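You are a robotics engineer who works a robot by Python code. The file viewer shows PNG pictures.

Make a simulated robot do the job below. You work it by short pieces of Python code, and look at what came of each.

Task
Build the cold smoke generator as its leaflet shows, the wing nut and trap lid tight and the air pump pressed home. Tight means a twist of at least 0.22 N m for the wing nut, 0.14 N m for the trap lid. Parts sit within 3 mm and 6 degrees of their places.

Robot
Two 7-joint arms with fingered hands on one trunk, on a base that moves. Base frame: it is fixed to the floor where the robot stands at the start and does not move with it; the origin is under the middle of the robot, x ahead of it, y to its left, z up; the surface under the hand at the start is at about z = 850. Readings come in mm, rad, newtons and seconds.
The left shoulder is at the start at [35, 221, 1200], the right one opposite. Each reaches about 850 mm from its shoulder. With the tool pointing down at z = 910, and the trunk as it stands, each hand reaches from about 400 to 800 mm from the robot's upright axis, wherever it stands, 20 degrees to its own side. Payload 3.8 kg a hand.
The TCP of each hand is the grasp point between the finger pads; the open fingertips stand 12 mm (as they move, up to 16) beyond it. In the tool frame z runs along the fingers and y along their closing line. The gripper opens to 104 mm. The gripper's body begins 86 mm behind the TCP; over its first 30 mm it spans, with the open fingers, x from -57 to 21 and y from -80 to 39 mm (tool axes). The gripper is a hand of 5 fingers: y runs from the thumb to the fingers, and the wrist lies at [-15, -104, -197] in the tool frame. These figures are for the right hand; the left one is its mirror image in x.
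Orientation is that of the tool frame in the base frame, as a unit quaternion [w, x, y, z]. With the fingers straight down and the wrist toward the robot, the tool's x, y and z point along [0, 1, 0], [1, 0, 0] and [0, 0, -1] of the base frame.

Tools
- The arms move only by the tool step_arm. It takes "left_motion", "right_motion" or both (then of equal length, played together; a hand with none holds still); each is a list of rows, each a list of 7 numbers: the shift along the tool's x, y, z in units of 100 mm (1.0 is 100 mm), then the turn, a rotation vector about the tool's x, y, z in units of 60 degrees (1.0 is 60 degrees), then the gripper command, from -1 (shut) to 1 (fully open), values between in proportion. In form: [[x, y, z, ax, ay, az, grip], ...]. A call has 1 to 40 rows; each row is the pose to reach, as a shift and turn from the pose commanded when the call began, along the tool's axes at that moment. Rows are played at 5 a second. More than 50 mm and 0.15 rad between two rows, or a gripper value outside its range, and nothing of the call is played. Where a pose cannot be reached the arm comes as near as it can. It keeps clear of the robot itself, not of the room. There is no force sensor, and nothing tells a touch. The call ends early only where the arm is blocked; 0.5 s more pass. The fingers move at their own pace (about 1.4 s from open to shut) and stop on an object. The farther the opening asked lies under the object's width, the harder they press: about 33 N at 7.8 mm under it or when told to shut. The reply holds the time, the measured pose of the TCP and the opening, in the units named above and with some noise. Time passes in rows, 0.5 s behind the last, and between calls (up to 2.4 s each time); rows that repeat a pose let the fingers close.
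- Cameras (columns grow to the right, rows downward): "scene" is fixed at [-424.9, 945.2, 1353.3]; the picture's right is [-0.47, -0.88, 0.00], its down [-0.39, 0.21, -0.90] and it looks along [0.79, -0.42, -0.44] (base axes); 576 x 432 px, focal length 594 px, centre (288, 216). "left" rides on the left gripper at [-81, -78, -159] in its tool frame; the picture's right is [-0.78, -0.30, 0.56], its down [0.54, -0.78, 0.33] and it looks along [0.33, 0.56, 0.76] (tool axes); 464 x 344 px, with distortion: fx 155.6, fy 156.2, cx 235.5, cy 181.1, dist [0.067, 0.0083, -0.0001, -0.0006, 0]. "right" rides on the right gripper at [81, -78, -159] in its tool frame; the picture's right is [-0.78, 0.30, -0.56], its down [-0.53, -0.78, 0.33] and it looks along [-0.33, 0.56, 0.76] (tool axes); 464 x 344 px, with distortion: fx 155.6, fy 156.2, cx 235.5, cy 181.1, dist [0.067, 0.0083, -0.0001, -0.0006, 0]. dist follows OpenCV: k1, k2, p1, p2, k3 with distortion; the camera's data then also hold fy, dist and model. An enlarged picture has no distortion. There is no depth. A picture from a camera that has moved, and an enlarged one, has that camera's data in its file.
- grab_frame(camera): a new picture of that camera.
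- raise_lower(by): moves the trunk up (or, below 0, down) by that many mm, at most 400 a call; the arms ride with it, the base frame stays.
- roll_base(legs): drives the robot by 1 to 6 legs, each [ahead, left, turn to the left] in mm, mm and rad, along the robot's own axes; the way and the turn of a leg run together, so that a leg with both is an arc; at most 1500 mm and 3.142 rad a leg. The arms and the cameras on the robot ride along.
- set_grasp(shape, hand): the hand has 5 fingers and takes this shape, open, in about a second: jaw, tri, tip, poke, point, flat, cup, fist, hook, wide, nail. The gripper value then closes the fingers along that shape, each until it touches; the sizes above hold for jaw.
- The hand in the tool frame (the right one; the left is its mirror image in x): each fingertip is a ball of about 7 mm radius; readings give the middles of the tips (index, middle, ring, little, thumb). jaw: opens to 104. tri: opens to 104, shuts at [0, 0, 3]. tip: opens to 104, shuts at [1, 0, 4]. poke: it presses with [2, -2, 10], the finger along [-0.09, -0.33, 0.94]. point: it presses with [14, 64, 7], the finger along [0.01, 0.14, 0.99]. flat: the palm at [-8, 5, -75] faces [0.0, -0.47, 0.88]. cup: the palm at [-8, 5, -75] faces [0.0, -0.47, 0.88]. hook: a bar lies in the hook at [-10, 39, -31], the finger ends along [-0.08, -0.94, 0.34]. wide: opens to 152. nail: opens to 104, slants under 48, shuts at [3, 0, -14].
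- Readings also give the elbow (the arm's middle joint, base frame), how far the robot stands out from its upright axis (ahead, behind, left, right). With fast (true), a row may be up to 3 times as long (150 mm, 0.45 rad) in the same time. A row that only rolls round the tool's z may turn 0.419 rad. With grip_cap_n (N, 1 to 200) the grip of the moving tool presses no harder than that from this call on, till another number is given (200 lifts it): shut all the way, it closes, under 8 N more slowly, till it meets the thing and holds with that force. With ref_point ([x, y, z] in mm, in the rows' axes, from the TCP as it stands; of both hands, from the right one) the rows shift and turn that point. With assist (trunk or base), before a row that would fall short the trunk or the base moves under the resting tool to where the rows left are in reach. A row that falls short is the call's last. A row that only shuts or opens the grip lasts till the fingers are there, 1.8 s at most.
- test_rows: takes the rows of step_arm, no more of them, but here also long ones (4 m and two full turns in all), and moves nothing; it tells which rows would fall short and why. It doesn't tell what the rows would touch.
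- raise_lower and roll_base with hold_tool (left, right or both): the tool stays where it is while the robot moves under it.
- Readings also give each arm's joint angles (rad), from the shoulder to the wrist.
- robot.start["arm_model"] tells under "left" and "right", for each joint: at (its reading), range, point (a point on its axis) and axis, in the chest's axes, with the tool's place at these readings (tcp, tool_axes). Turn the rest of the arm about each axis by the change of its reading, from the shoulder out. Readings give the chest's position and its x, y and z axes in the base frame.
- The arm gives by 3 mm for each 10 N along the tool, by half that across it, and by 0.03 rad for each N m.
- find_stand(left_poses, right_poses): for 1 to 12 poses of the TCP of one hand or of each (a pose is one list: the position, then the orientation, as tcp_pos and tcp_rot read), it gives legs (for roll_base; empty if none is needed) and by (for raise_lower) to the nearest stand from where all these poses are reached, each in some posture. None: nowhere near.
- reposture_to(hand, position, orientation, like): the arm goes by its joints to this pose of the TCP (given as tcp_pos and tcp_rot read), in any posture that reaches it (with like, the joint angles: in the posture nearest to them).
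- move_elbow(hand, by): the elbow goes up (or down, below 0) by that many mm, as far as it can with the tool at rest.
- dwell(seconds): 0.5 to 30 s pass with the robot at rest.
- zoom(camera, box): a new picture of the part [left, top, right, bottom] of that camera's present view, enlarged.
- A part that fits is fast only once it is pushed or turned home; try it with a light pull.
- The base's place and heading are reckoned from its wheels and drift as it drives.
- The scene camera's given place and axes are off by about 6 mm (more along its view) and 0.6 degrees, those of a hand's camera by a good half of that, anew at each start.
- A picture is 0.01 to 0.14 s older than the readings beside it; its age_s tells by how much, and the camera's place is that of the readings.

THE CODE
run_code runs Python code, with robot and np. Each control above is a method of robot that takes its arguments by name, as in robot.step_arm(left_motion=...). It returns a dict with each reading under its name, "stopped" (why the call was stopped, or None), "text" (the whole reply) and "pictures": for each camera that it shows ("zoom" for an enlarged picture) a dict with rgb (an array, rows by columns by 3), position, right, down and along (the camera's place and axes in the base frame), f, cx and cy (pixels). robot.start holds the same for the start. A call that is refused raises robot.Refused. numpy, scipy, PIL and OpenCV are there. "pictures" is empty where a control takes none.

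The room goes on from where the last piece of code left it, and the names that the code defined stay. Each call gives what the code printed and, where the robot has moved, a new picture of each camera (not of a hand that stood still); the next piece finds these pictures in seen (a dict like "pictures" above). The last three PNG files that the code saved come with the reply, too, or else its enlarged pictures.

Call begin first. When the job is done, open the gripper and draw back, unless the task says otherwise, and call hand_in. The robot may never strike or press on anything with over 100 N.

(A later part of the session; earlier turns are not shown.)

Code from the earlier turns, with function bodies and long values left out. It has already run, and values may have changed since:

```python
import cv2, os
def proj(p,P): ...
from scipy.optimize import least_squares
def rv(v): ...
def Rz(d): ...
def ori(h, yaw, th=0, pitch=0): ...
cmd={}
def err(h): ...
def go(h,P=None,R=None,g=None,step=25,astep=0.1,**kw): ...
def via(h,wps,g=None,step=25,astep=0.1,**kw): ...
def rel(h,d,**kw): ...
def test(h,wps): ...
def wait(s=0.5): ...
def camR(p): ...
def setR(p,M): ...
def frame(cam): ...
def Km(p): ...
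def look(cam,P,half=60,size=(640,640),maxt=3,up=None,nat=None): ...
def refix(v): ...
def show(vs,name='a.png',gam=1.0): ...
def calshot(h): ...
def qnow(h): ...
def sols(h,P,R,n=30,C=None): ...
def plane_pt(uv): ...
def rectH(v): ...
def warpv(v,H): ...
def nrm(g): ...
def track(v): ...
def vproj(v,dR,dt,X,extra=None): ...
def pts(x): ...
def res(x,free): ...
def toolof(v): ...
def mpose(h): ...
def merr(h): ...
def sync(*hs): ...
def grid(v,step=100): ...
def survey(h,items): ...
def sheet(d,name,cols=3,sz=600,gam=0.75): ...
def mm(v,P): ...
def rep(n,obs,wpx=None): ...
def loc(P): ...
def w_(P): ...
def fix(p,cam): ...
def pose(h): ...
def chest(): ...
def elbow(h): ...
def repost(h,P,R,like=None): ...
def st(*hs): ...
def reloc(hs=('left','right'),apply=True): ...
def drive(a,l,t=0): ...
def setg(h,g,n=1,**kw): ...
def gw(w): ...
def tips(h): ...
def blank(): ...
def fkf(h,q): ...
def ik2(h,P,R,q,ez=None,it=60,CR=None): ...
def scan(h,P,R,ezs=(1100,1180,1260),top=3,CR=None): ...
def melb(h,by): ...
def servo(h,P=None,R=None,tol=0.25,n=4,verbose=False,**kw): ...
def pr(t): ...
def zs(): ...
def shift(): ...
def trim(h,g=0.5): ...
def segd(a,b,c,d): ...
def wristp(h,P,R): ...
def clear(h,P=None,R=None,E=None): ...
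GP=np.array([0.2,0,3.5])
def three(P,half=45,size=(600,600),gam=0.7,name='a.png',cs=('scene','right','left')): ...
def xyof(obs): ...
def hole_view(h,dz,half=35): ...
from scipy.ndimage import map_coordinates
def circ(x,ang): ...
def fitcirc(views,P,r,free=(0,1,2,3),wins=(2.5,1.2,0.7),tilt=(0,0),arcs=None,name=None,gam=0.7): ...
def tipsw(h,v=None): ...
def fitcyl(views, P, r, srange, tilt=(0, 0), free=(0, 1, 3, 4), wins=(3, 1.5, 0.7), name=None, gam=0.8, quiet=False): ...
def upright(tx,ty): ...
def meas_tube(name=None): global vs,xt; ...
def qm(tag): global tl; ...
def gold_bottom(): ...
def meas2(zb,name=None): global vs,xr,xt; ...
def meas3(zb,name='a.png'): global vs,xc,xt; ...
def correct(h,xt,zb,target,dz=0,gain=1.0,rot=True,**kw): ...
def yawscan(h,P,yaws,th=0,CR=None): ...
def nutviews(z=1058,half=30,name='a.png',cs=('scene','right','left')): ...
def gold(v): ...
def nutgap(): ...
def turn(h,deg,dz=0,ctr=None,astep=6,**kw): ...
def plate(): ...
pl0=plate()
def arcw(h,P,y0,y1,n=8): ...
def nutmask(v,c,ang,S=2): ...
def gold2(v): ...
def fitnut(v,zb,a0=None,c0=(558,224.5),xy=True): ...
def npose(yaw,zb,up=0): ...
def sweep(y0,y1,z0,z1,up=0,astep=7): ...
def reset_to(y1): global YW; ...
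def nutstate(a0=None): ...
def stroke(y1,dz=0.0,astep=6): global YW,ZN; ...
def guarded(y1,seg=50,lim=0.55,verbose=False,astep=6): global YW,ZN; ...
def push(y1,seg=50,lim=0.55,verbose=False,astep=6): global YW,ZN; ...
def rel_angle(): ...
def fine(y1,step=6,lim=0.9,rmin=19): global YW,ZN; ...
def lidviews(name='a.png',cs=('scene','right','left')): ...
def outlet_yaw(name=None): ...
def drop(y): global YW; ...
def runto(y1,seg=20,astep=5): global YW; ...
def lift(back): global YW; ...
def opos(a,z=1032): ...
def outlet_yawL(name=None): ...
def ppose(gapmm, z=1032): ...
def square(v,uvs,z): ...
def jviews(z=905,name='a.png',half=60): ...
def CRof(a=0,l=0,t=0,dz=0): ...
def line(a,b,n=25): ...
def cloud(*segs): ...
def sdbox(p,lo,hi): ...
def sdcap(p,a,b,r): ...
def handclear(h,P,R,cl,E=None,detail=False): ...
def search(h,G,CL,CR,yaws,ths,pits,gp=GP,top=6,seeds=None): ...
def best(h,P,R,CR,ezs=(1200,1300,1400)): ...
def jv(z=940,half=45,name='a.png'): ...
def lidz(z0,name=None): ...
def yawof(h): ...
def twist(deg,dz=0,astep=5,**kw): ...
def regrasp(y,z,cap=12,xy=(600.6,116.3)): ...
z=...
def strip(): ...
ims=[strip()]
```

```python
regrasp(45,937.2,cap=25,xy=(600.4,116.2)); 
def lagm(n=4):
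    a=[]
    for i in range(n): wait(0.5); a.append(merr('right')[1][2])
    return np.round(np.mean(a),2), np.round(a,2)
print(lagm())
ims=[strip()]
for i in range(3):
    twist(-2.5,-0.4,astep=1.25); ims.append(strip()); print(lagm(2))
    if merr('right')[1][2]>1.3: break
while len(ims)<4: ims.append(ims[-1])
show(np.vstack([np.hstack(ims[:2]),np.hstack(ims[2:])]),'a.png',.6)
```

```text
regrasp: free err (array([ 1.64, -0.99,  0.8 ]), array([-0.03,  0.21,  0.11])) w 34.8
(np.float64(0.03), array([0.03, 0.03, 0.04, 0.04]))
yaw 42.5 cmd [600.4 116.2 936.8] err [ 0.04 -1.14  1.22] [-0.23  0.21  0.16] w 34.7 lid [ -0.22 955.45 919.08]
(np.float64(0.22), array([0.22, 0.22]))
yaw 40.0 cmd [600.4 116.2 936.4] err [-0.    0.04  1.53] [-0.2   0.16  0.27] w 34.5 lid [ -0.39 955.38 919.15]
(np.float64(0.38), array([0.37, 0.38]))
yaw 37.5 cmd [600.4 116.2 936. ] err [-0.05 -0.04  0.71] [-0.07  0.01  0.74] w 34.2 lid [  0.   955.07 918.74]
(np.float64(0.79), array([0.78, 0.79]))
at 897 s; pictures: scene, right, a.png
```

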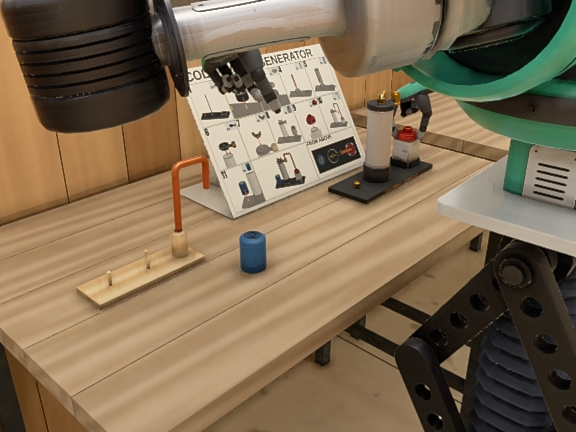

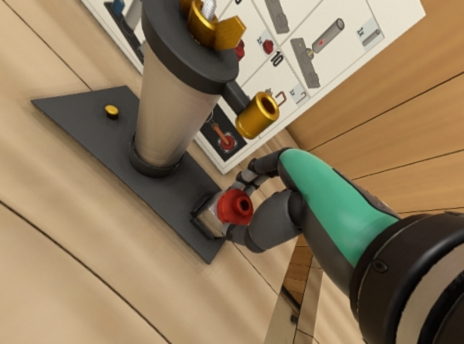

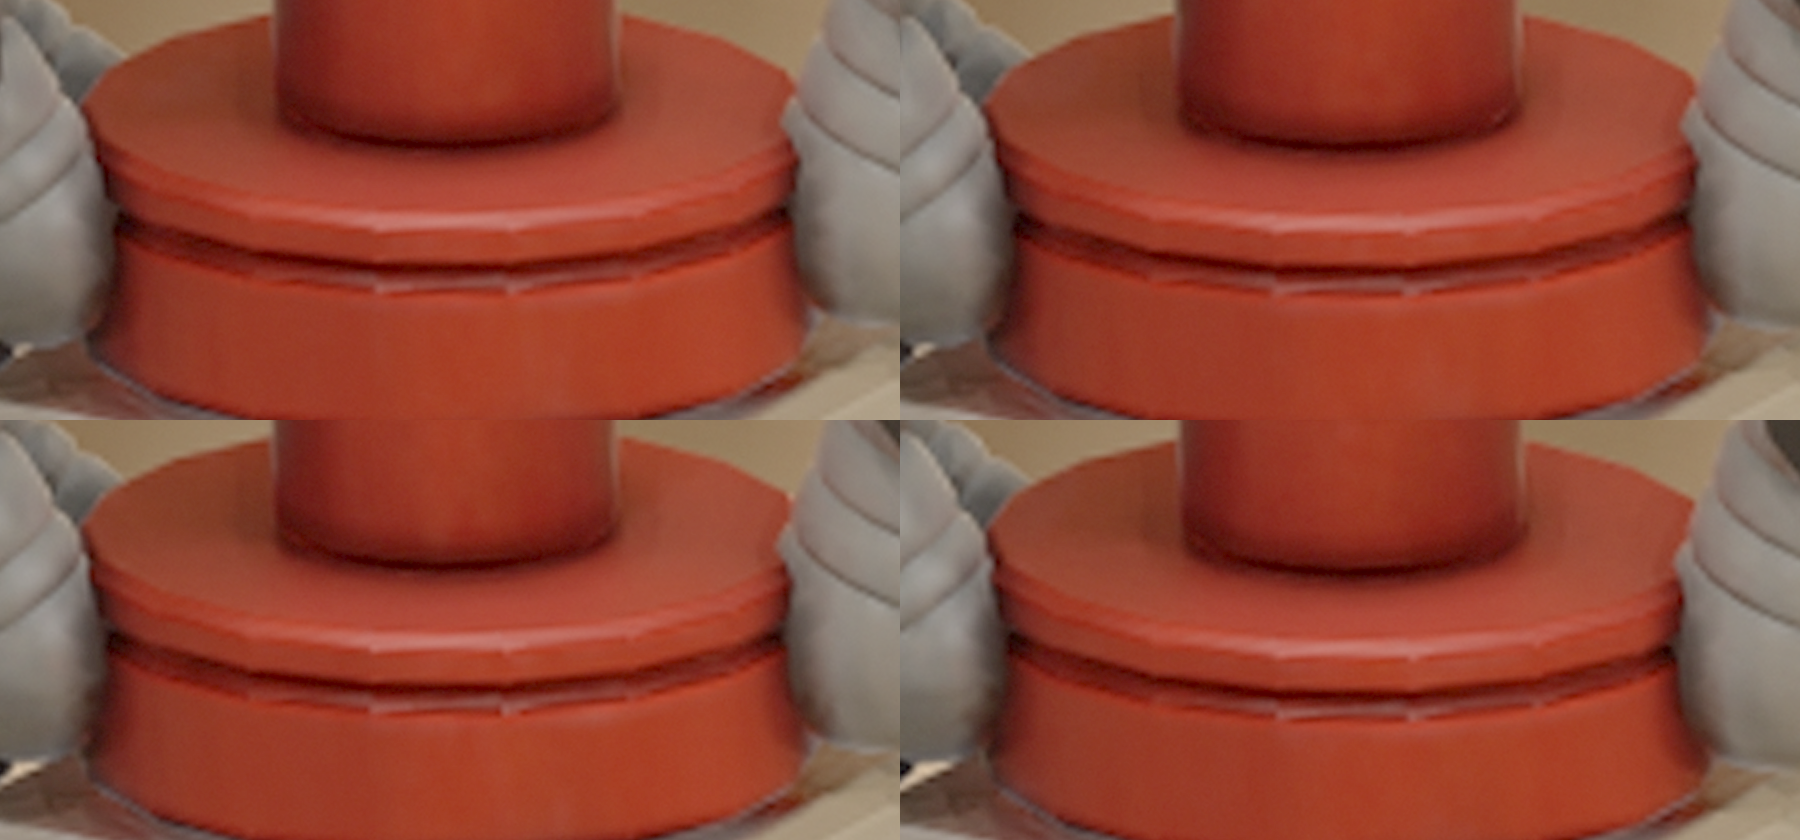

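```python
twist(-2,-0.6,astep=1); print(lagm(2)); ims=[strip()]
setg('right',gw(60),2); print(lagm(2)); ims.append(strip())
rel('right',[0,0,32],step=12); print(lidz(0)[1]); ims+= [strip()]*2
show(np.vstack([np.hstack(ims[:2]),np.hstack(ims[2:])]),'b.png',.6)
vj=jv(925,55)
xl=fitcirc(vj,[600.2,115.7,951],6.6,wins=(2,1,0.5))
```

```text
yaw 35.5 cmd [600.4 116.2 935.4] err [-0.64 -0.1   1.67] [-0.04 -0.18  1.01] w 34.0 lid [  0.06 955.03 918.7 ]
(np.float64(1.02), array([1.02, 1.02]))
(np.float64(-0.08), array([-0.08, -0.08]))
[ -0.17 954.17 917.69]
circle [601.02 114.84 950.04   6.66] tilt [0. 0.] med res 0.04 144
at 902 s; pictures: scene, right, b.png, a.png
```

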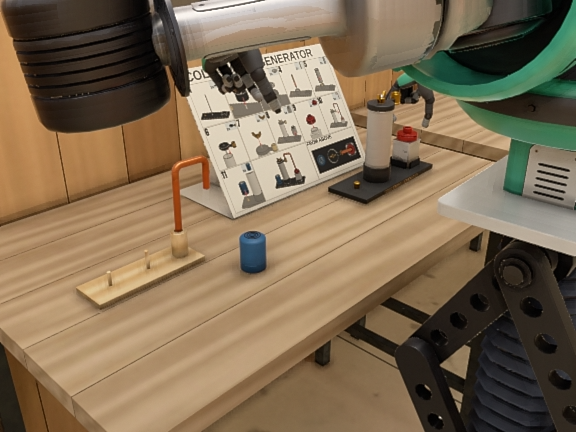

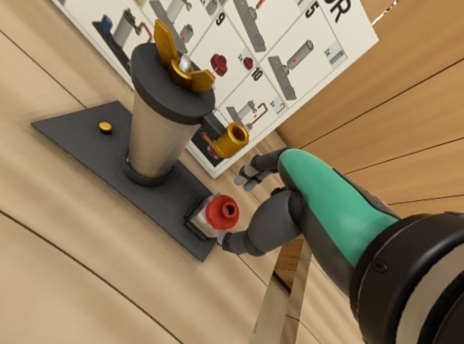

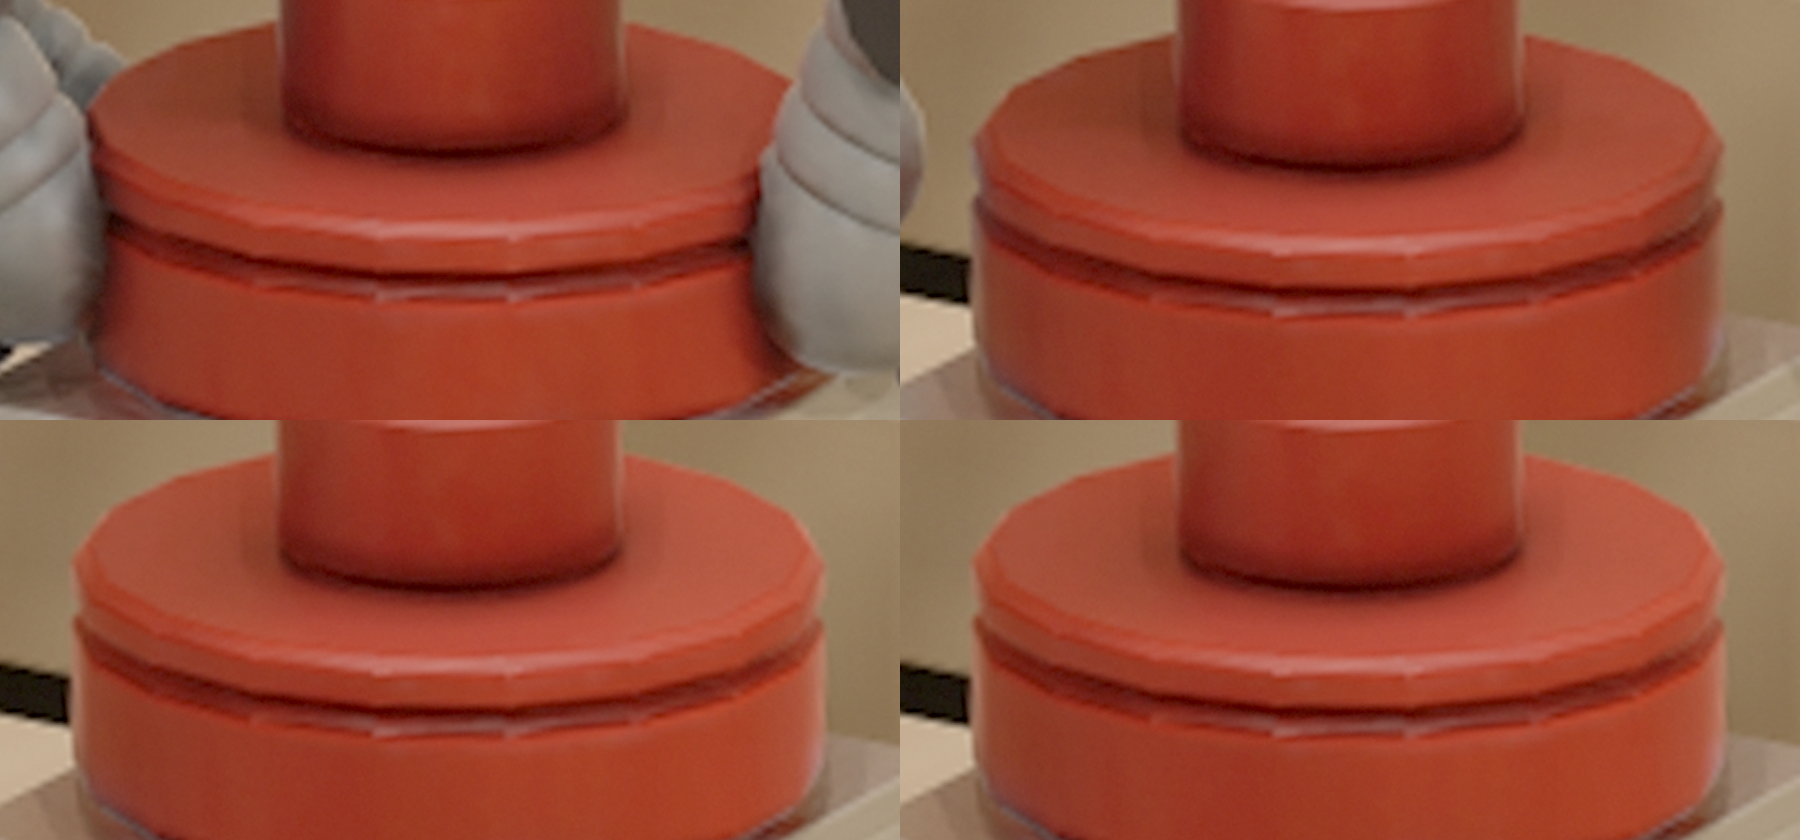

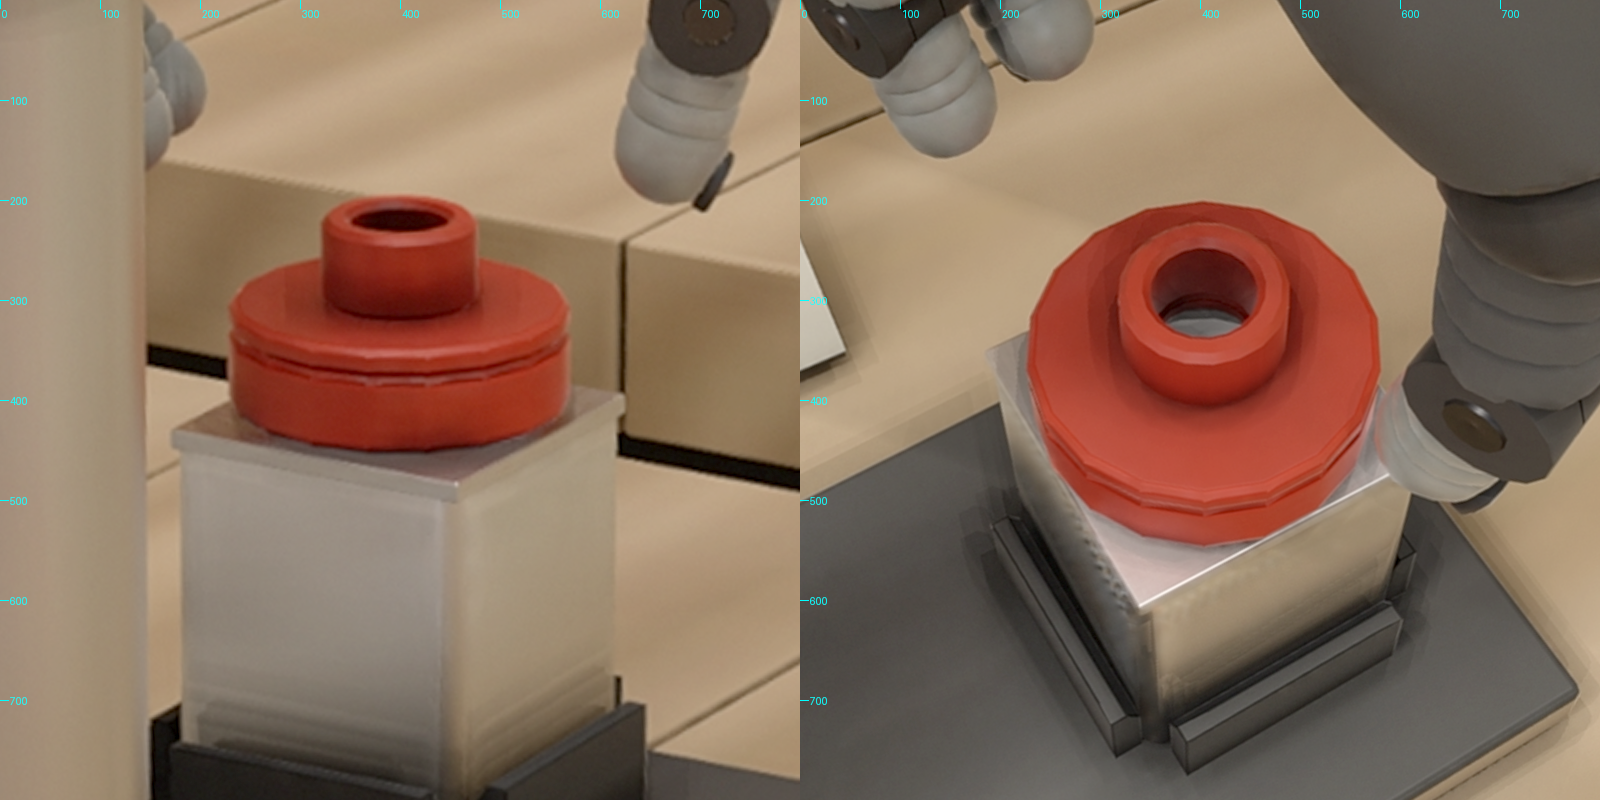

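```python
SOCK=xl[:3].copy()
vo=[look(c_,[579.5,172.5,1040],30,(700,700),maxt=2) for c_ in ('scene','right')]
xo=fitcirc(vo,[579.5,172.5,1041],6.6,wins=(2,1,0.5),name='b.png'); OUT=xo[:3].copy(); print(OUT-SOCK,np.hypot(*(OUT-SOCK)[:2]),np.degrees(np.arctan2(*(OUT-SOCK)[1::-1])))
via('right',[(np.array([560,50,985.]),None),(np.array([470,90,1100.]),ori('right',45,20))])
# pipe model: origin at the corner over the long leg, x toward the short leg, z up
PD=dict(S=62.0,L=155.,l=53.4,b=14.,r=5.9)
def pipe_pts(D,ds=3.0):
    S,L,l,b=D['S'],D['L'],D['l'],D['b']; P=[];T=[]
    for z in np.linspace(-L+3,-b,46): P.append([0,0,z]); T.append([0,0,1])
    for a in np.linspace(0,np.pi/2,8)[1:-1]: P.append([b-b*np.cos(a),0,-b+b*np.sin(a)]); T.append([np.sin(a),0,np.cos(a)])
    for x in np.linspace(b,S-b,14): P.append([x,0,0]); T.append([1,0,0])
    for a in np.linspace(0,np.pi/2,8)[1:-1]: P.append([S-b+b*np.sin(a),0,-b+b*np.cos(a)]); T.append([np.cos(a),0,-np.sin(a)])
    for z in np.linspace(-b,-l+3,16): P.append([S,0,z]); T.append([0,0,-1])
    return np.array(P,float),np.array(T,float)
def pR(x): return rv([np.radians(x[4]),np.radians(x[5]),0])@Rz(x[3])
def pedges(v,x,D):
    P,T=pipe_pts(D); R=pR(x); P=x[:3]+P@R.T; T=T@R.T; d=P-v['position']; d/=np.linalg.norm(d,axis=1)[:,None]
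    n=np.cross(T,d); s=np.linalg.norm(n,axis=1); n/=s[:,None]
    return np.vstack([P+D['r']*n,P-D['r']*n]),np.vstack([P,P]),np.r_[s,s]
def copper(rgb):
    f=rgb.astype(np.float32)+4; return np.log(f[...,0]/f[...,2])
def fitpipe(views,x,D=None,dims=(),wins=(5,2.5,1.2,0.7),name=None,zmin=None,thr=1.05):
    D=dict(D or PD); x=np.array(x,float); ims=[cv2.GaussianBlur(copper(v['rgb']),(0,0),1.0) for v in views]
    lum=[cv2.GaussianBlur(255*(v['rgb'].astype(np.float32)/255)**0.6,(0,0),0.8) for v in views]
    for w in wins:
        obs=[]
        for v,im,lm in zip(views,ims,lum):
            E,C,sn=pedges(v,x,D); uv=proj(v,E); n=uv-proj(v,C); n/=np.linalg.norm(n,axis=1)[:,None]; k=np.linalg.norm(C-v['position'],axis=1)/v['f']
            s=np.linspace(-w,w,41); Q=uv[:,None]+n[:,None]*(s[None]/k[:,None])[...,None]-.5
            mc=lambda a,Q: map_coordinates(a,[Q[...,1],Q[...,0]],order=1,mode='nearest')
            if w>1: g=-np.gradient(mc(im,Q),axis=1)
            else: g=np.linalg.norm(np.gradient(np.stack([mc(lm[...,c],Q) for c in range(3)],-1),axis=1),axis=2)
            i=g.argmax(1); p=uv+n*(s[i]/k)[:,None]; H,W=im.shape
            ins=mc(im,p-n*(1.8/k)[:,None]-.5); outs=mc(im,p+n*(1.8/k)[:,None]-.5)
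            ok=(i>1)&(i<39)&(ins>thr)&(outs<ins-0.3)&(sn>0.35)&(p.min(1)>3)&(p[:,0]<W-3)&(p[:,1]<H-3)
            if zmin is not None: ok&=C[:,2]>zmin
            obs.append((v,np.where(ok)[0],p[ok],n[ok],k[ok]))
        def f(y):
            D2=dict(D); D2.update(zip(dims,y[6:])); return np.concatenate([((proj(v,pedges(v,y[:6],D2)[0][i])-p)*n).sum(1)*k for v,i,p,n,k in obs if len(i)])
        s_=least_squares(f,np.r_[x,[D[k] for k in dims]],loss='cauchy',f_scale=max(w/5,.2)); x=s_.x[:6]; D.update(zip(dims,s_.x[6:]))
    R=pR(x); print('pipe',x,{k:round(float(D[k]),2) for k in dims},'med %.2f'%np.median(np.abs(s_.fun)),[len(o[1]) for o in obs],'long end',x[:3]+R@[0,0,-D['L']],'short end',x[:3]+R@[D['S'],0,-D['l']])
    if name:
        out=[]
        for v,i,p,n,k in obs:
            im=grid(v); uv=proj(v,pedges(v,x,D)[0])
            for j,q in enumerate(uv): cv2.circle(im,(int(q[0]),int(q[1])),1,(0,255,0) if j in i else (0,0,255),-1)
            out.append(im)
        show(out,name,.7)
    return x,D
go('left',np.array([385,700,1110.]),ori('left',10,10)); st()
vp=[look(c_,[445,680,970],85,(640,900),maxt=3) for c_ in ('scene','left','right')]
xp,D=fitpipe(vp,[436,708,1015,-70.6,0,0],dims=('S','b','r'),name='a.png',zmin=908)
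```

```text
circle [ 578.96  171.9  1040.83    6.28] tilt [0. 0.] med res 0.06 151
[-22.06  57.06  90.79] 61.172104914138956 111.13651797459733
left [ 385.64  701.34 1108.56] err [ 0.64  1.34 -1.44] [-0.3  -0.12  0.09] w 67.1 elb [ -19.  881. 1297.] q [ 1.33  1.15 -1.38  2.09  1.1  -1.01  0.89] chest z 1328.6
right [ 469.74   89.48 1100.41] err [-0.26 -0.52  0.41] [-0.05  0.19  0.  ] w 61.0 elb [ 135. -108. 1334.] q [ 1.5   1.94 -1.65  1.86  2.21 -1.03 -0.6 ] chest z 1328.6
pipe [ 438.73  704.19 1016.79  -70.46    1.57    0.47] {'S': 62.12, 'b': 12.14, 'r': 5.76} med 0.14 [144, 121, 110] long end [437.47 708.44 861.85] short end [459.07 647.14 961.63]
at 907 s; pictures: scene, right, left, b.png, a.png
```

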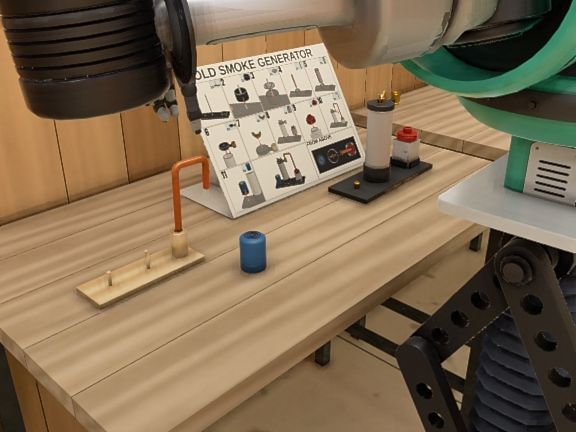

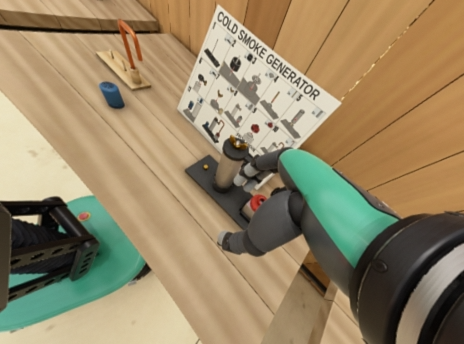

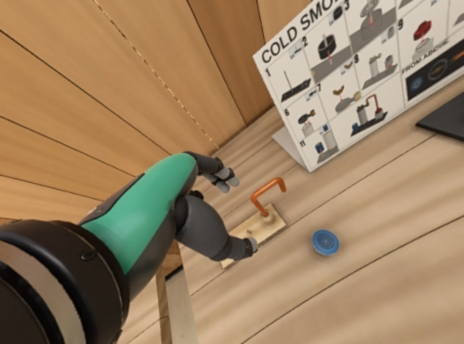

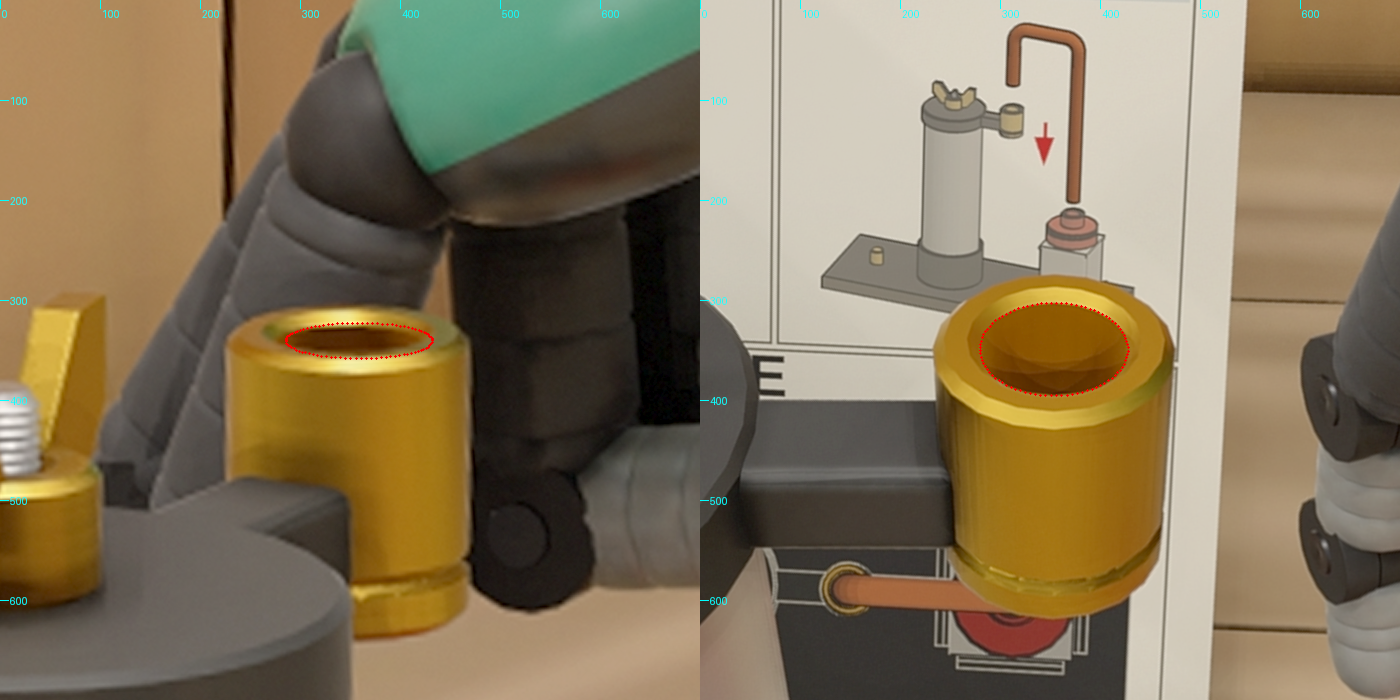

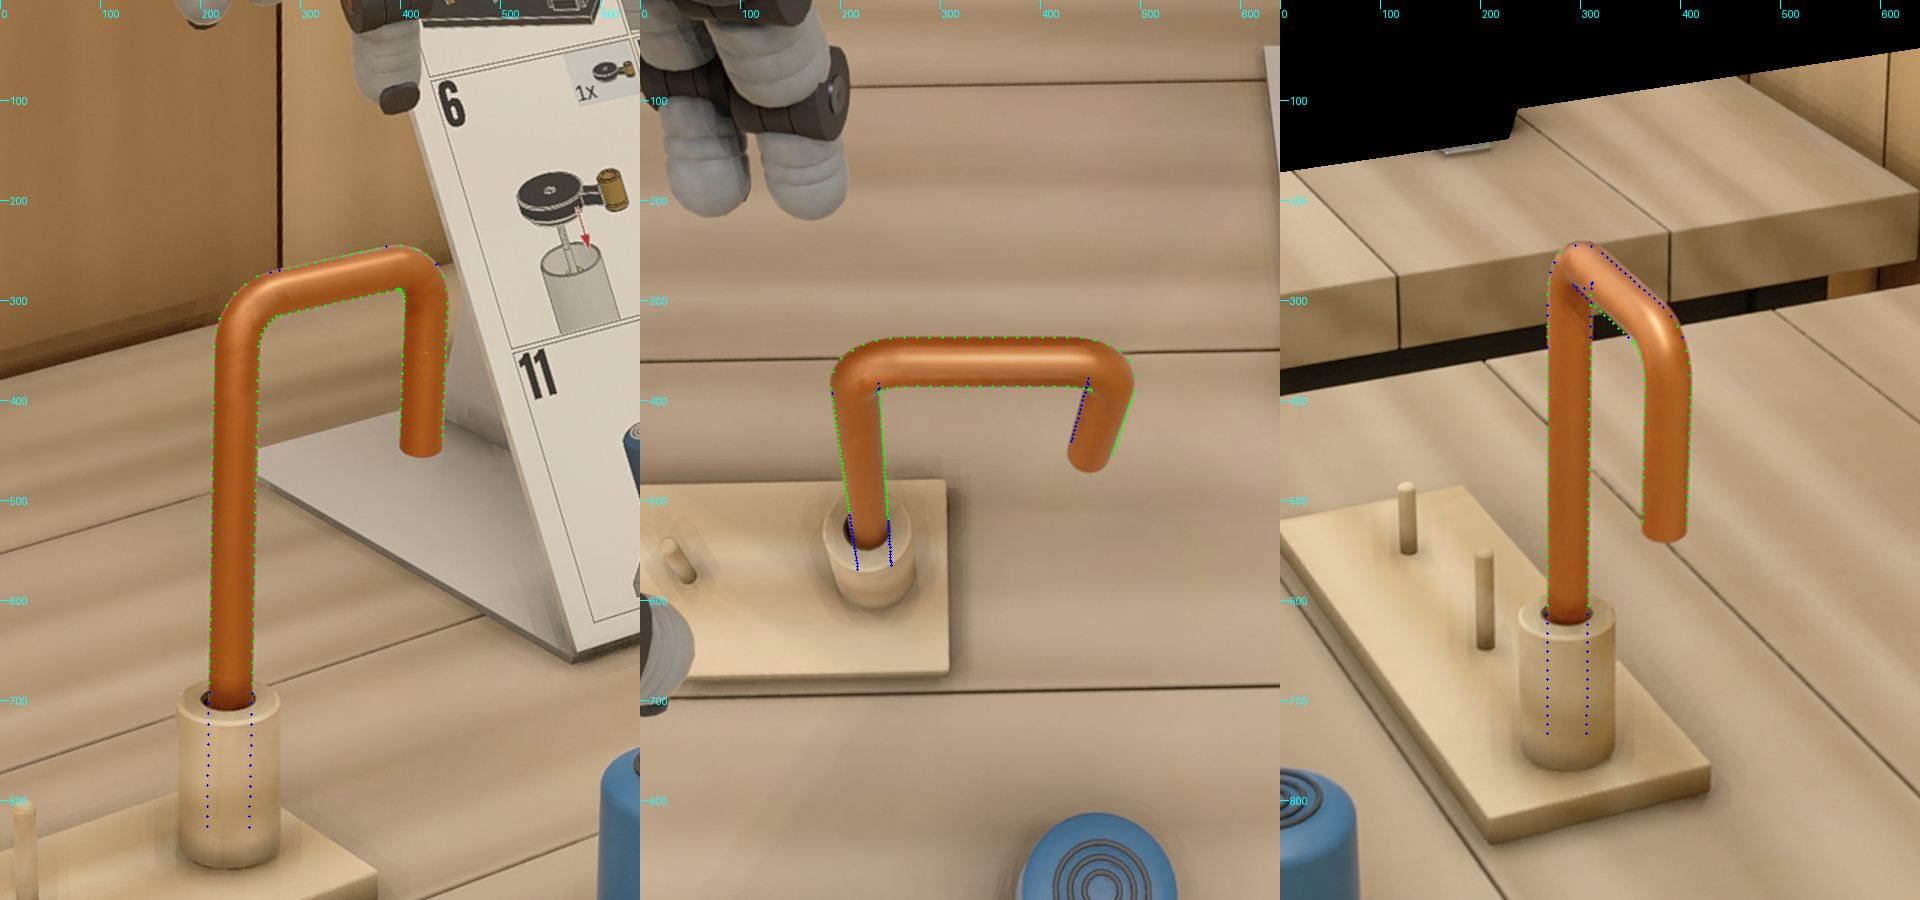

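```python
PD.update(S=62.1,b=12.1,r=5.8,l=53.4)
vs_=[look(c_,[437.5,708,904],22,(500,500),maxt=1) for c_ in ('scene','left','right')]
xs=fitcirc(vs_,[437.5,708,904],7.3,wins=(1.5,0.8,0.5),name='b.png',arcs=[(0,110)]*3)
G=xp[:3]+pR(xp)@[26,0,-0.8]; Rg=ori('left',xp[3]+90); Pg=G-Rg@GP; print(G)
setg('left',gw(42),2)
AX=np.array([437.5,708.,0])
print(test('left',[(Pg+[0,0,50],Rg),(Pg,Rg)]+[(AX+Rz(a)@(Pg-AX),Rz(a)@Rg) for a in range(-10,-111,-10)]))
via('left',[(Pg+[0,0,60],Rg),(Pg+[0,0,20],Rg)],step=18); st('left')
vp=[look(c_,G,50,(640,640),maxt=2) for c_ in ('scene','left','right')]; show([grid(v) for v in vp],'a.png',.7)
xp2,_=fitpipe(vp,xp)
```

```text
circle [437.38 708.21 903.84   7.34] tilt [0. 0.] med res 0.07 119
[ 447.42  679.72 1015.24]
every row is in reach
left fingertips at the last pose, as now bent (base frame): [[398.0, 683.0, 1014.0], [416.0, 683.0, 1014.0], [432.0, 718.0, 1074.0], [444.0, 719.0, 1080.0], [407.0, 739.0, 1015.0]]
left [ 447.83  680.41 1040.61] err [0.34 0.88 1.87] [-0.25  0.04  0.17] w 41.0 elb [  75.  846. 1268.] q [ 1.32  0.79 -1.52  1.86  0.76 -1.19  1.18] chest z 1326.8
pipe [ 439.13  704.03 1016.85  -70.62    1.7     1.22] {} med 0.16 [99, 79, 80] long end [435.82 708.63 861.95] short end [458.56 647.07 961.3 ]
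at 910 s; pictures: scene, left, b.png, a.png
```

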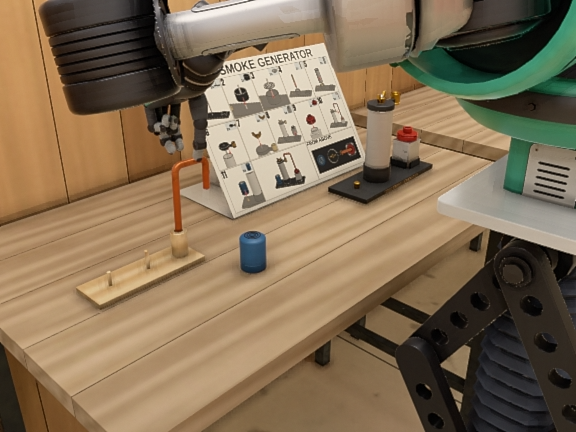

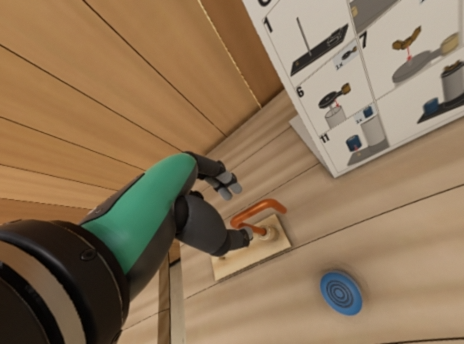

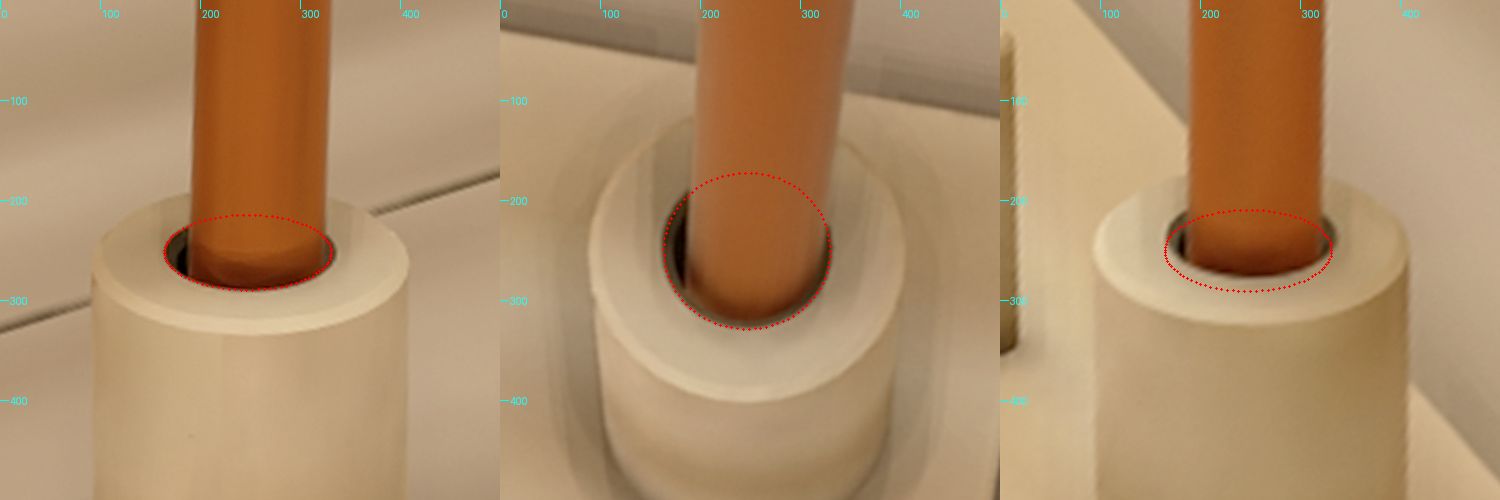

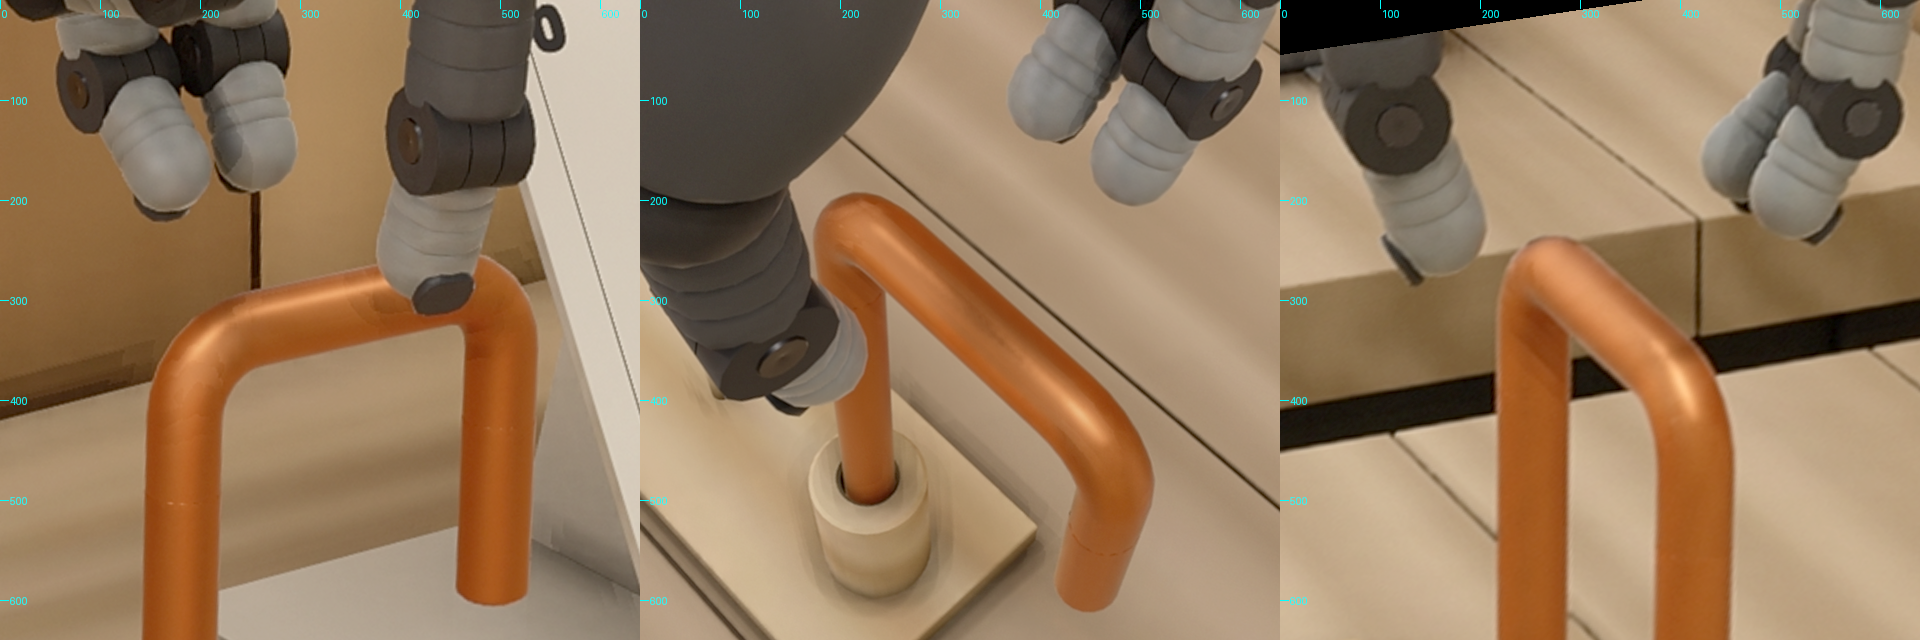

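```python
go('left',Pg+[-0.3,-0.5,-0.8],Rg,step=10); st('left'); print(tipsw('left')[[0,1,4]])
setg('left',gw(20),2,grip_cap_n=4); setg('left',-1,4); st('left'); print(tips('left')[[0,1,4]])
vp=[look(c_,G,50,(640,640),maxt=2) for c_ in ('scene','left','right')]; show([grid(v) for v in vp],'a.png',.7)
vq=[look(c_,[445,680,970],85,(640,900),maxt=3) for c_ in ('scene','left','right')]
xp2,_=fitpipe(vq,xp,zmin=908)
```

```text
left [ 447.66  680.02 1017.23] err [ 0.47  0.99 -0.71] [-0.27  0.11  0.11] w 41.0 elb [  75.  844. 1264.] q [ 1.28  0.78 -1.54  1.83  0.72 -1.16  1.2 ] chest z 1326.7
[[ 477.04  681.25 1012.97]
 [ 471.66  697.81 1013.3 ]
 [ 420.05  670.78 1013.93]]
left [ 447.66  680.07 1017.59] err [ 0.47  1.04 -0.35] [-0.25  0.08  0.1 ] w 7.3 elb [  74.  840. 1259.] q [ 1.28  0.78 -1.54  1.83  0.72 -1.16  1.2 ] chest z 1326.8
[[ -8.8   9.5   4.6]
 [  8.6  11.4   3.6]
 [  0.  -13.5   3. ]]
pipe [ 439.37  704.32 1016.82  -71.12    1.56    0.71] {} med 0.12 [129, 47, 108] long end [437.44 708.54 861.89] short end [458.79 647.04 961.59]
at 914 s; pictures: scene, left, a.png
```

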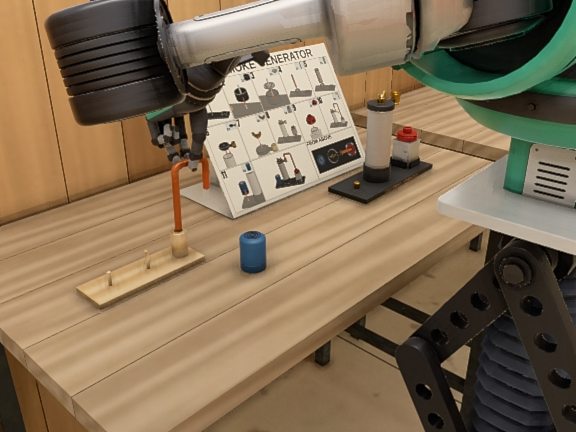

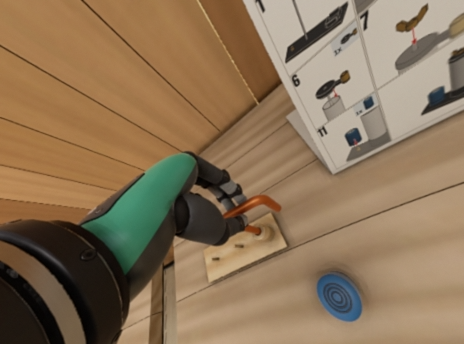

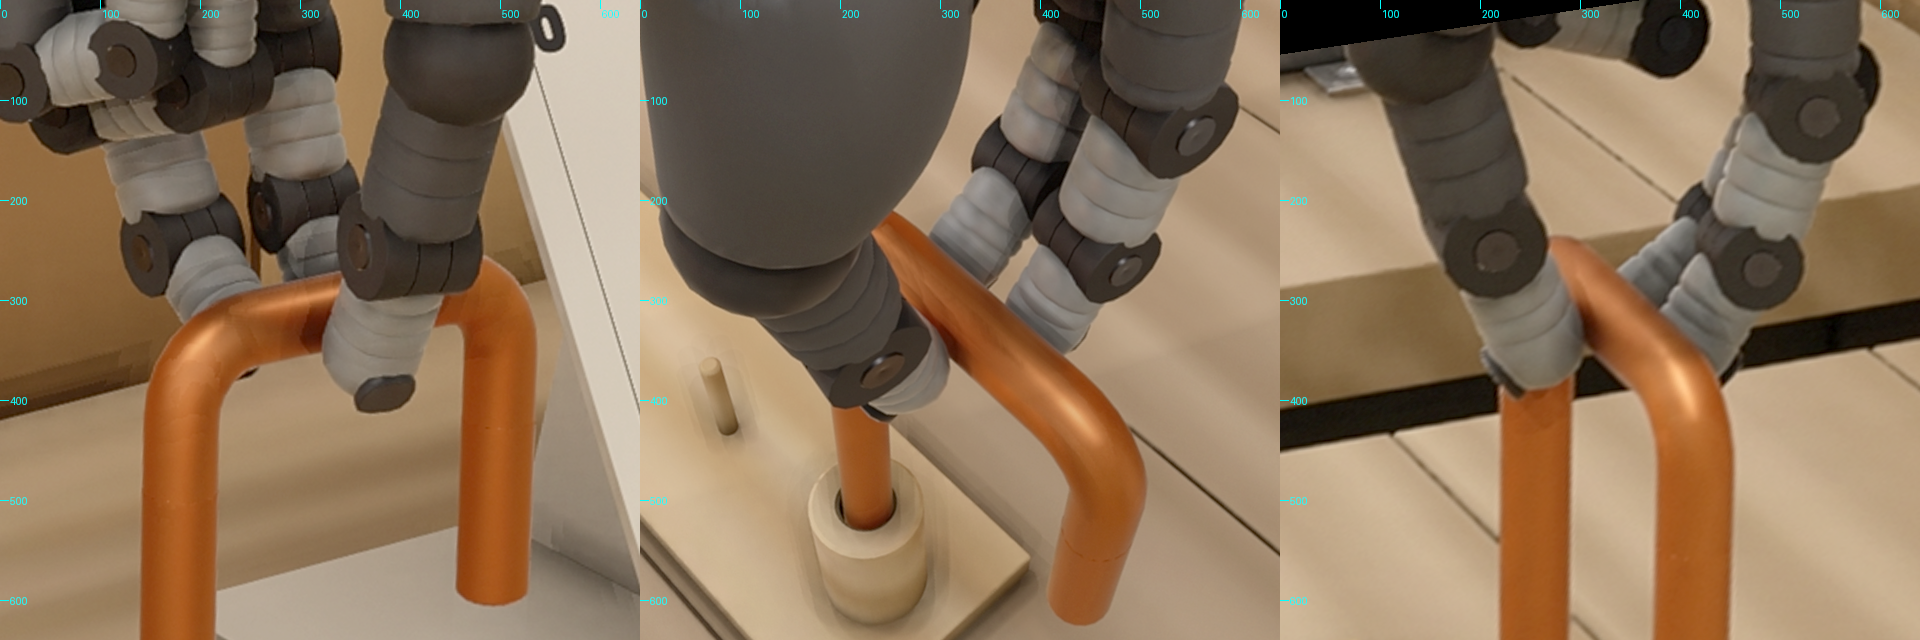

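```python
rack0=look('scene',[420,760,870],110,(900,500),maxt=2)
P,R=cmd['left']; e,a=merr('left'); c=np.array([437.4,708.2,883.])-np.r_[e[:2],0]; M=pR(np.r_[0,0,0,0,1.57,0.55]).T
go('left',c+M@(P-c)+[0,0,1.0],M@R); AXc=c.copy()
turn('left',-50,ctr=AXc,astep=4); st('left')
vq=[look(c_,[425,685,970],85,(640,900),maxt=3) for c_ in ('scene','left','right')]
xp2,_=fitpipe(vq,[437.4,708.2,1017.5,-121,0,0],zmin=908,name='a.png')
rack1=look('scene',[420,760,870],110,(900,500),maxt=2); show([rack0,rack1],'b.png')
```

```text
left [ 424.52  685.55 1018.57] err [ 0.54  0.95 -1.19] [0.01 0.08 0.18] w 7.0 elb [  40.  863. 1274.] q [ 1.32  0.93 -1.55  1.72  1.5  -0.77 -0.15] chest z 1324.4
pipe [ 439.39  709.69 1017.86 -121.41   -0.88    0.4 ] {} med 0.20 [129, 90, 113] long end [438.3  707.3  862.88] short end [406.65 655.87 965.51]
at 918 s; pictures: scene, left, a.png, b.png
```

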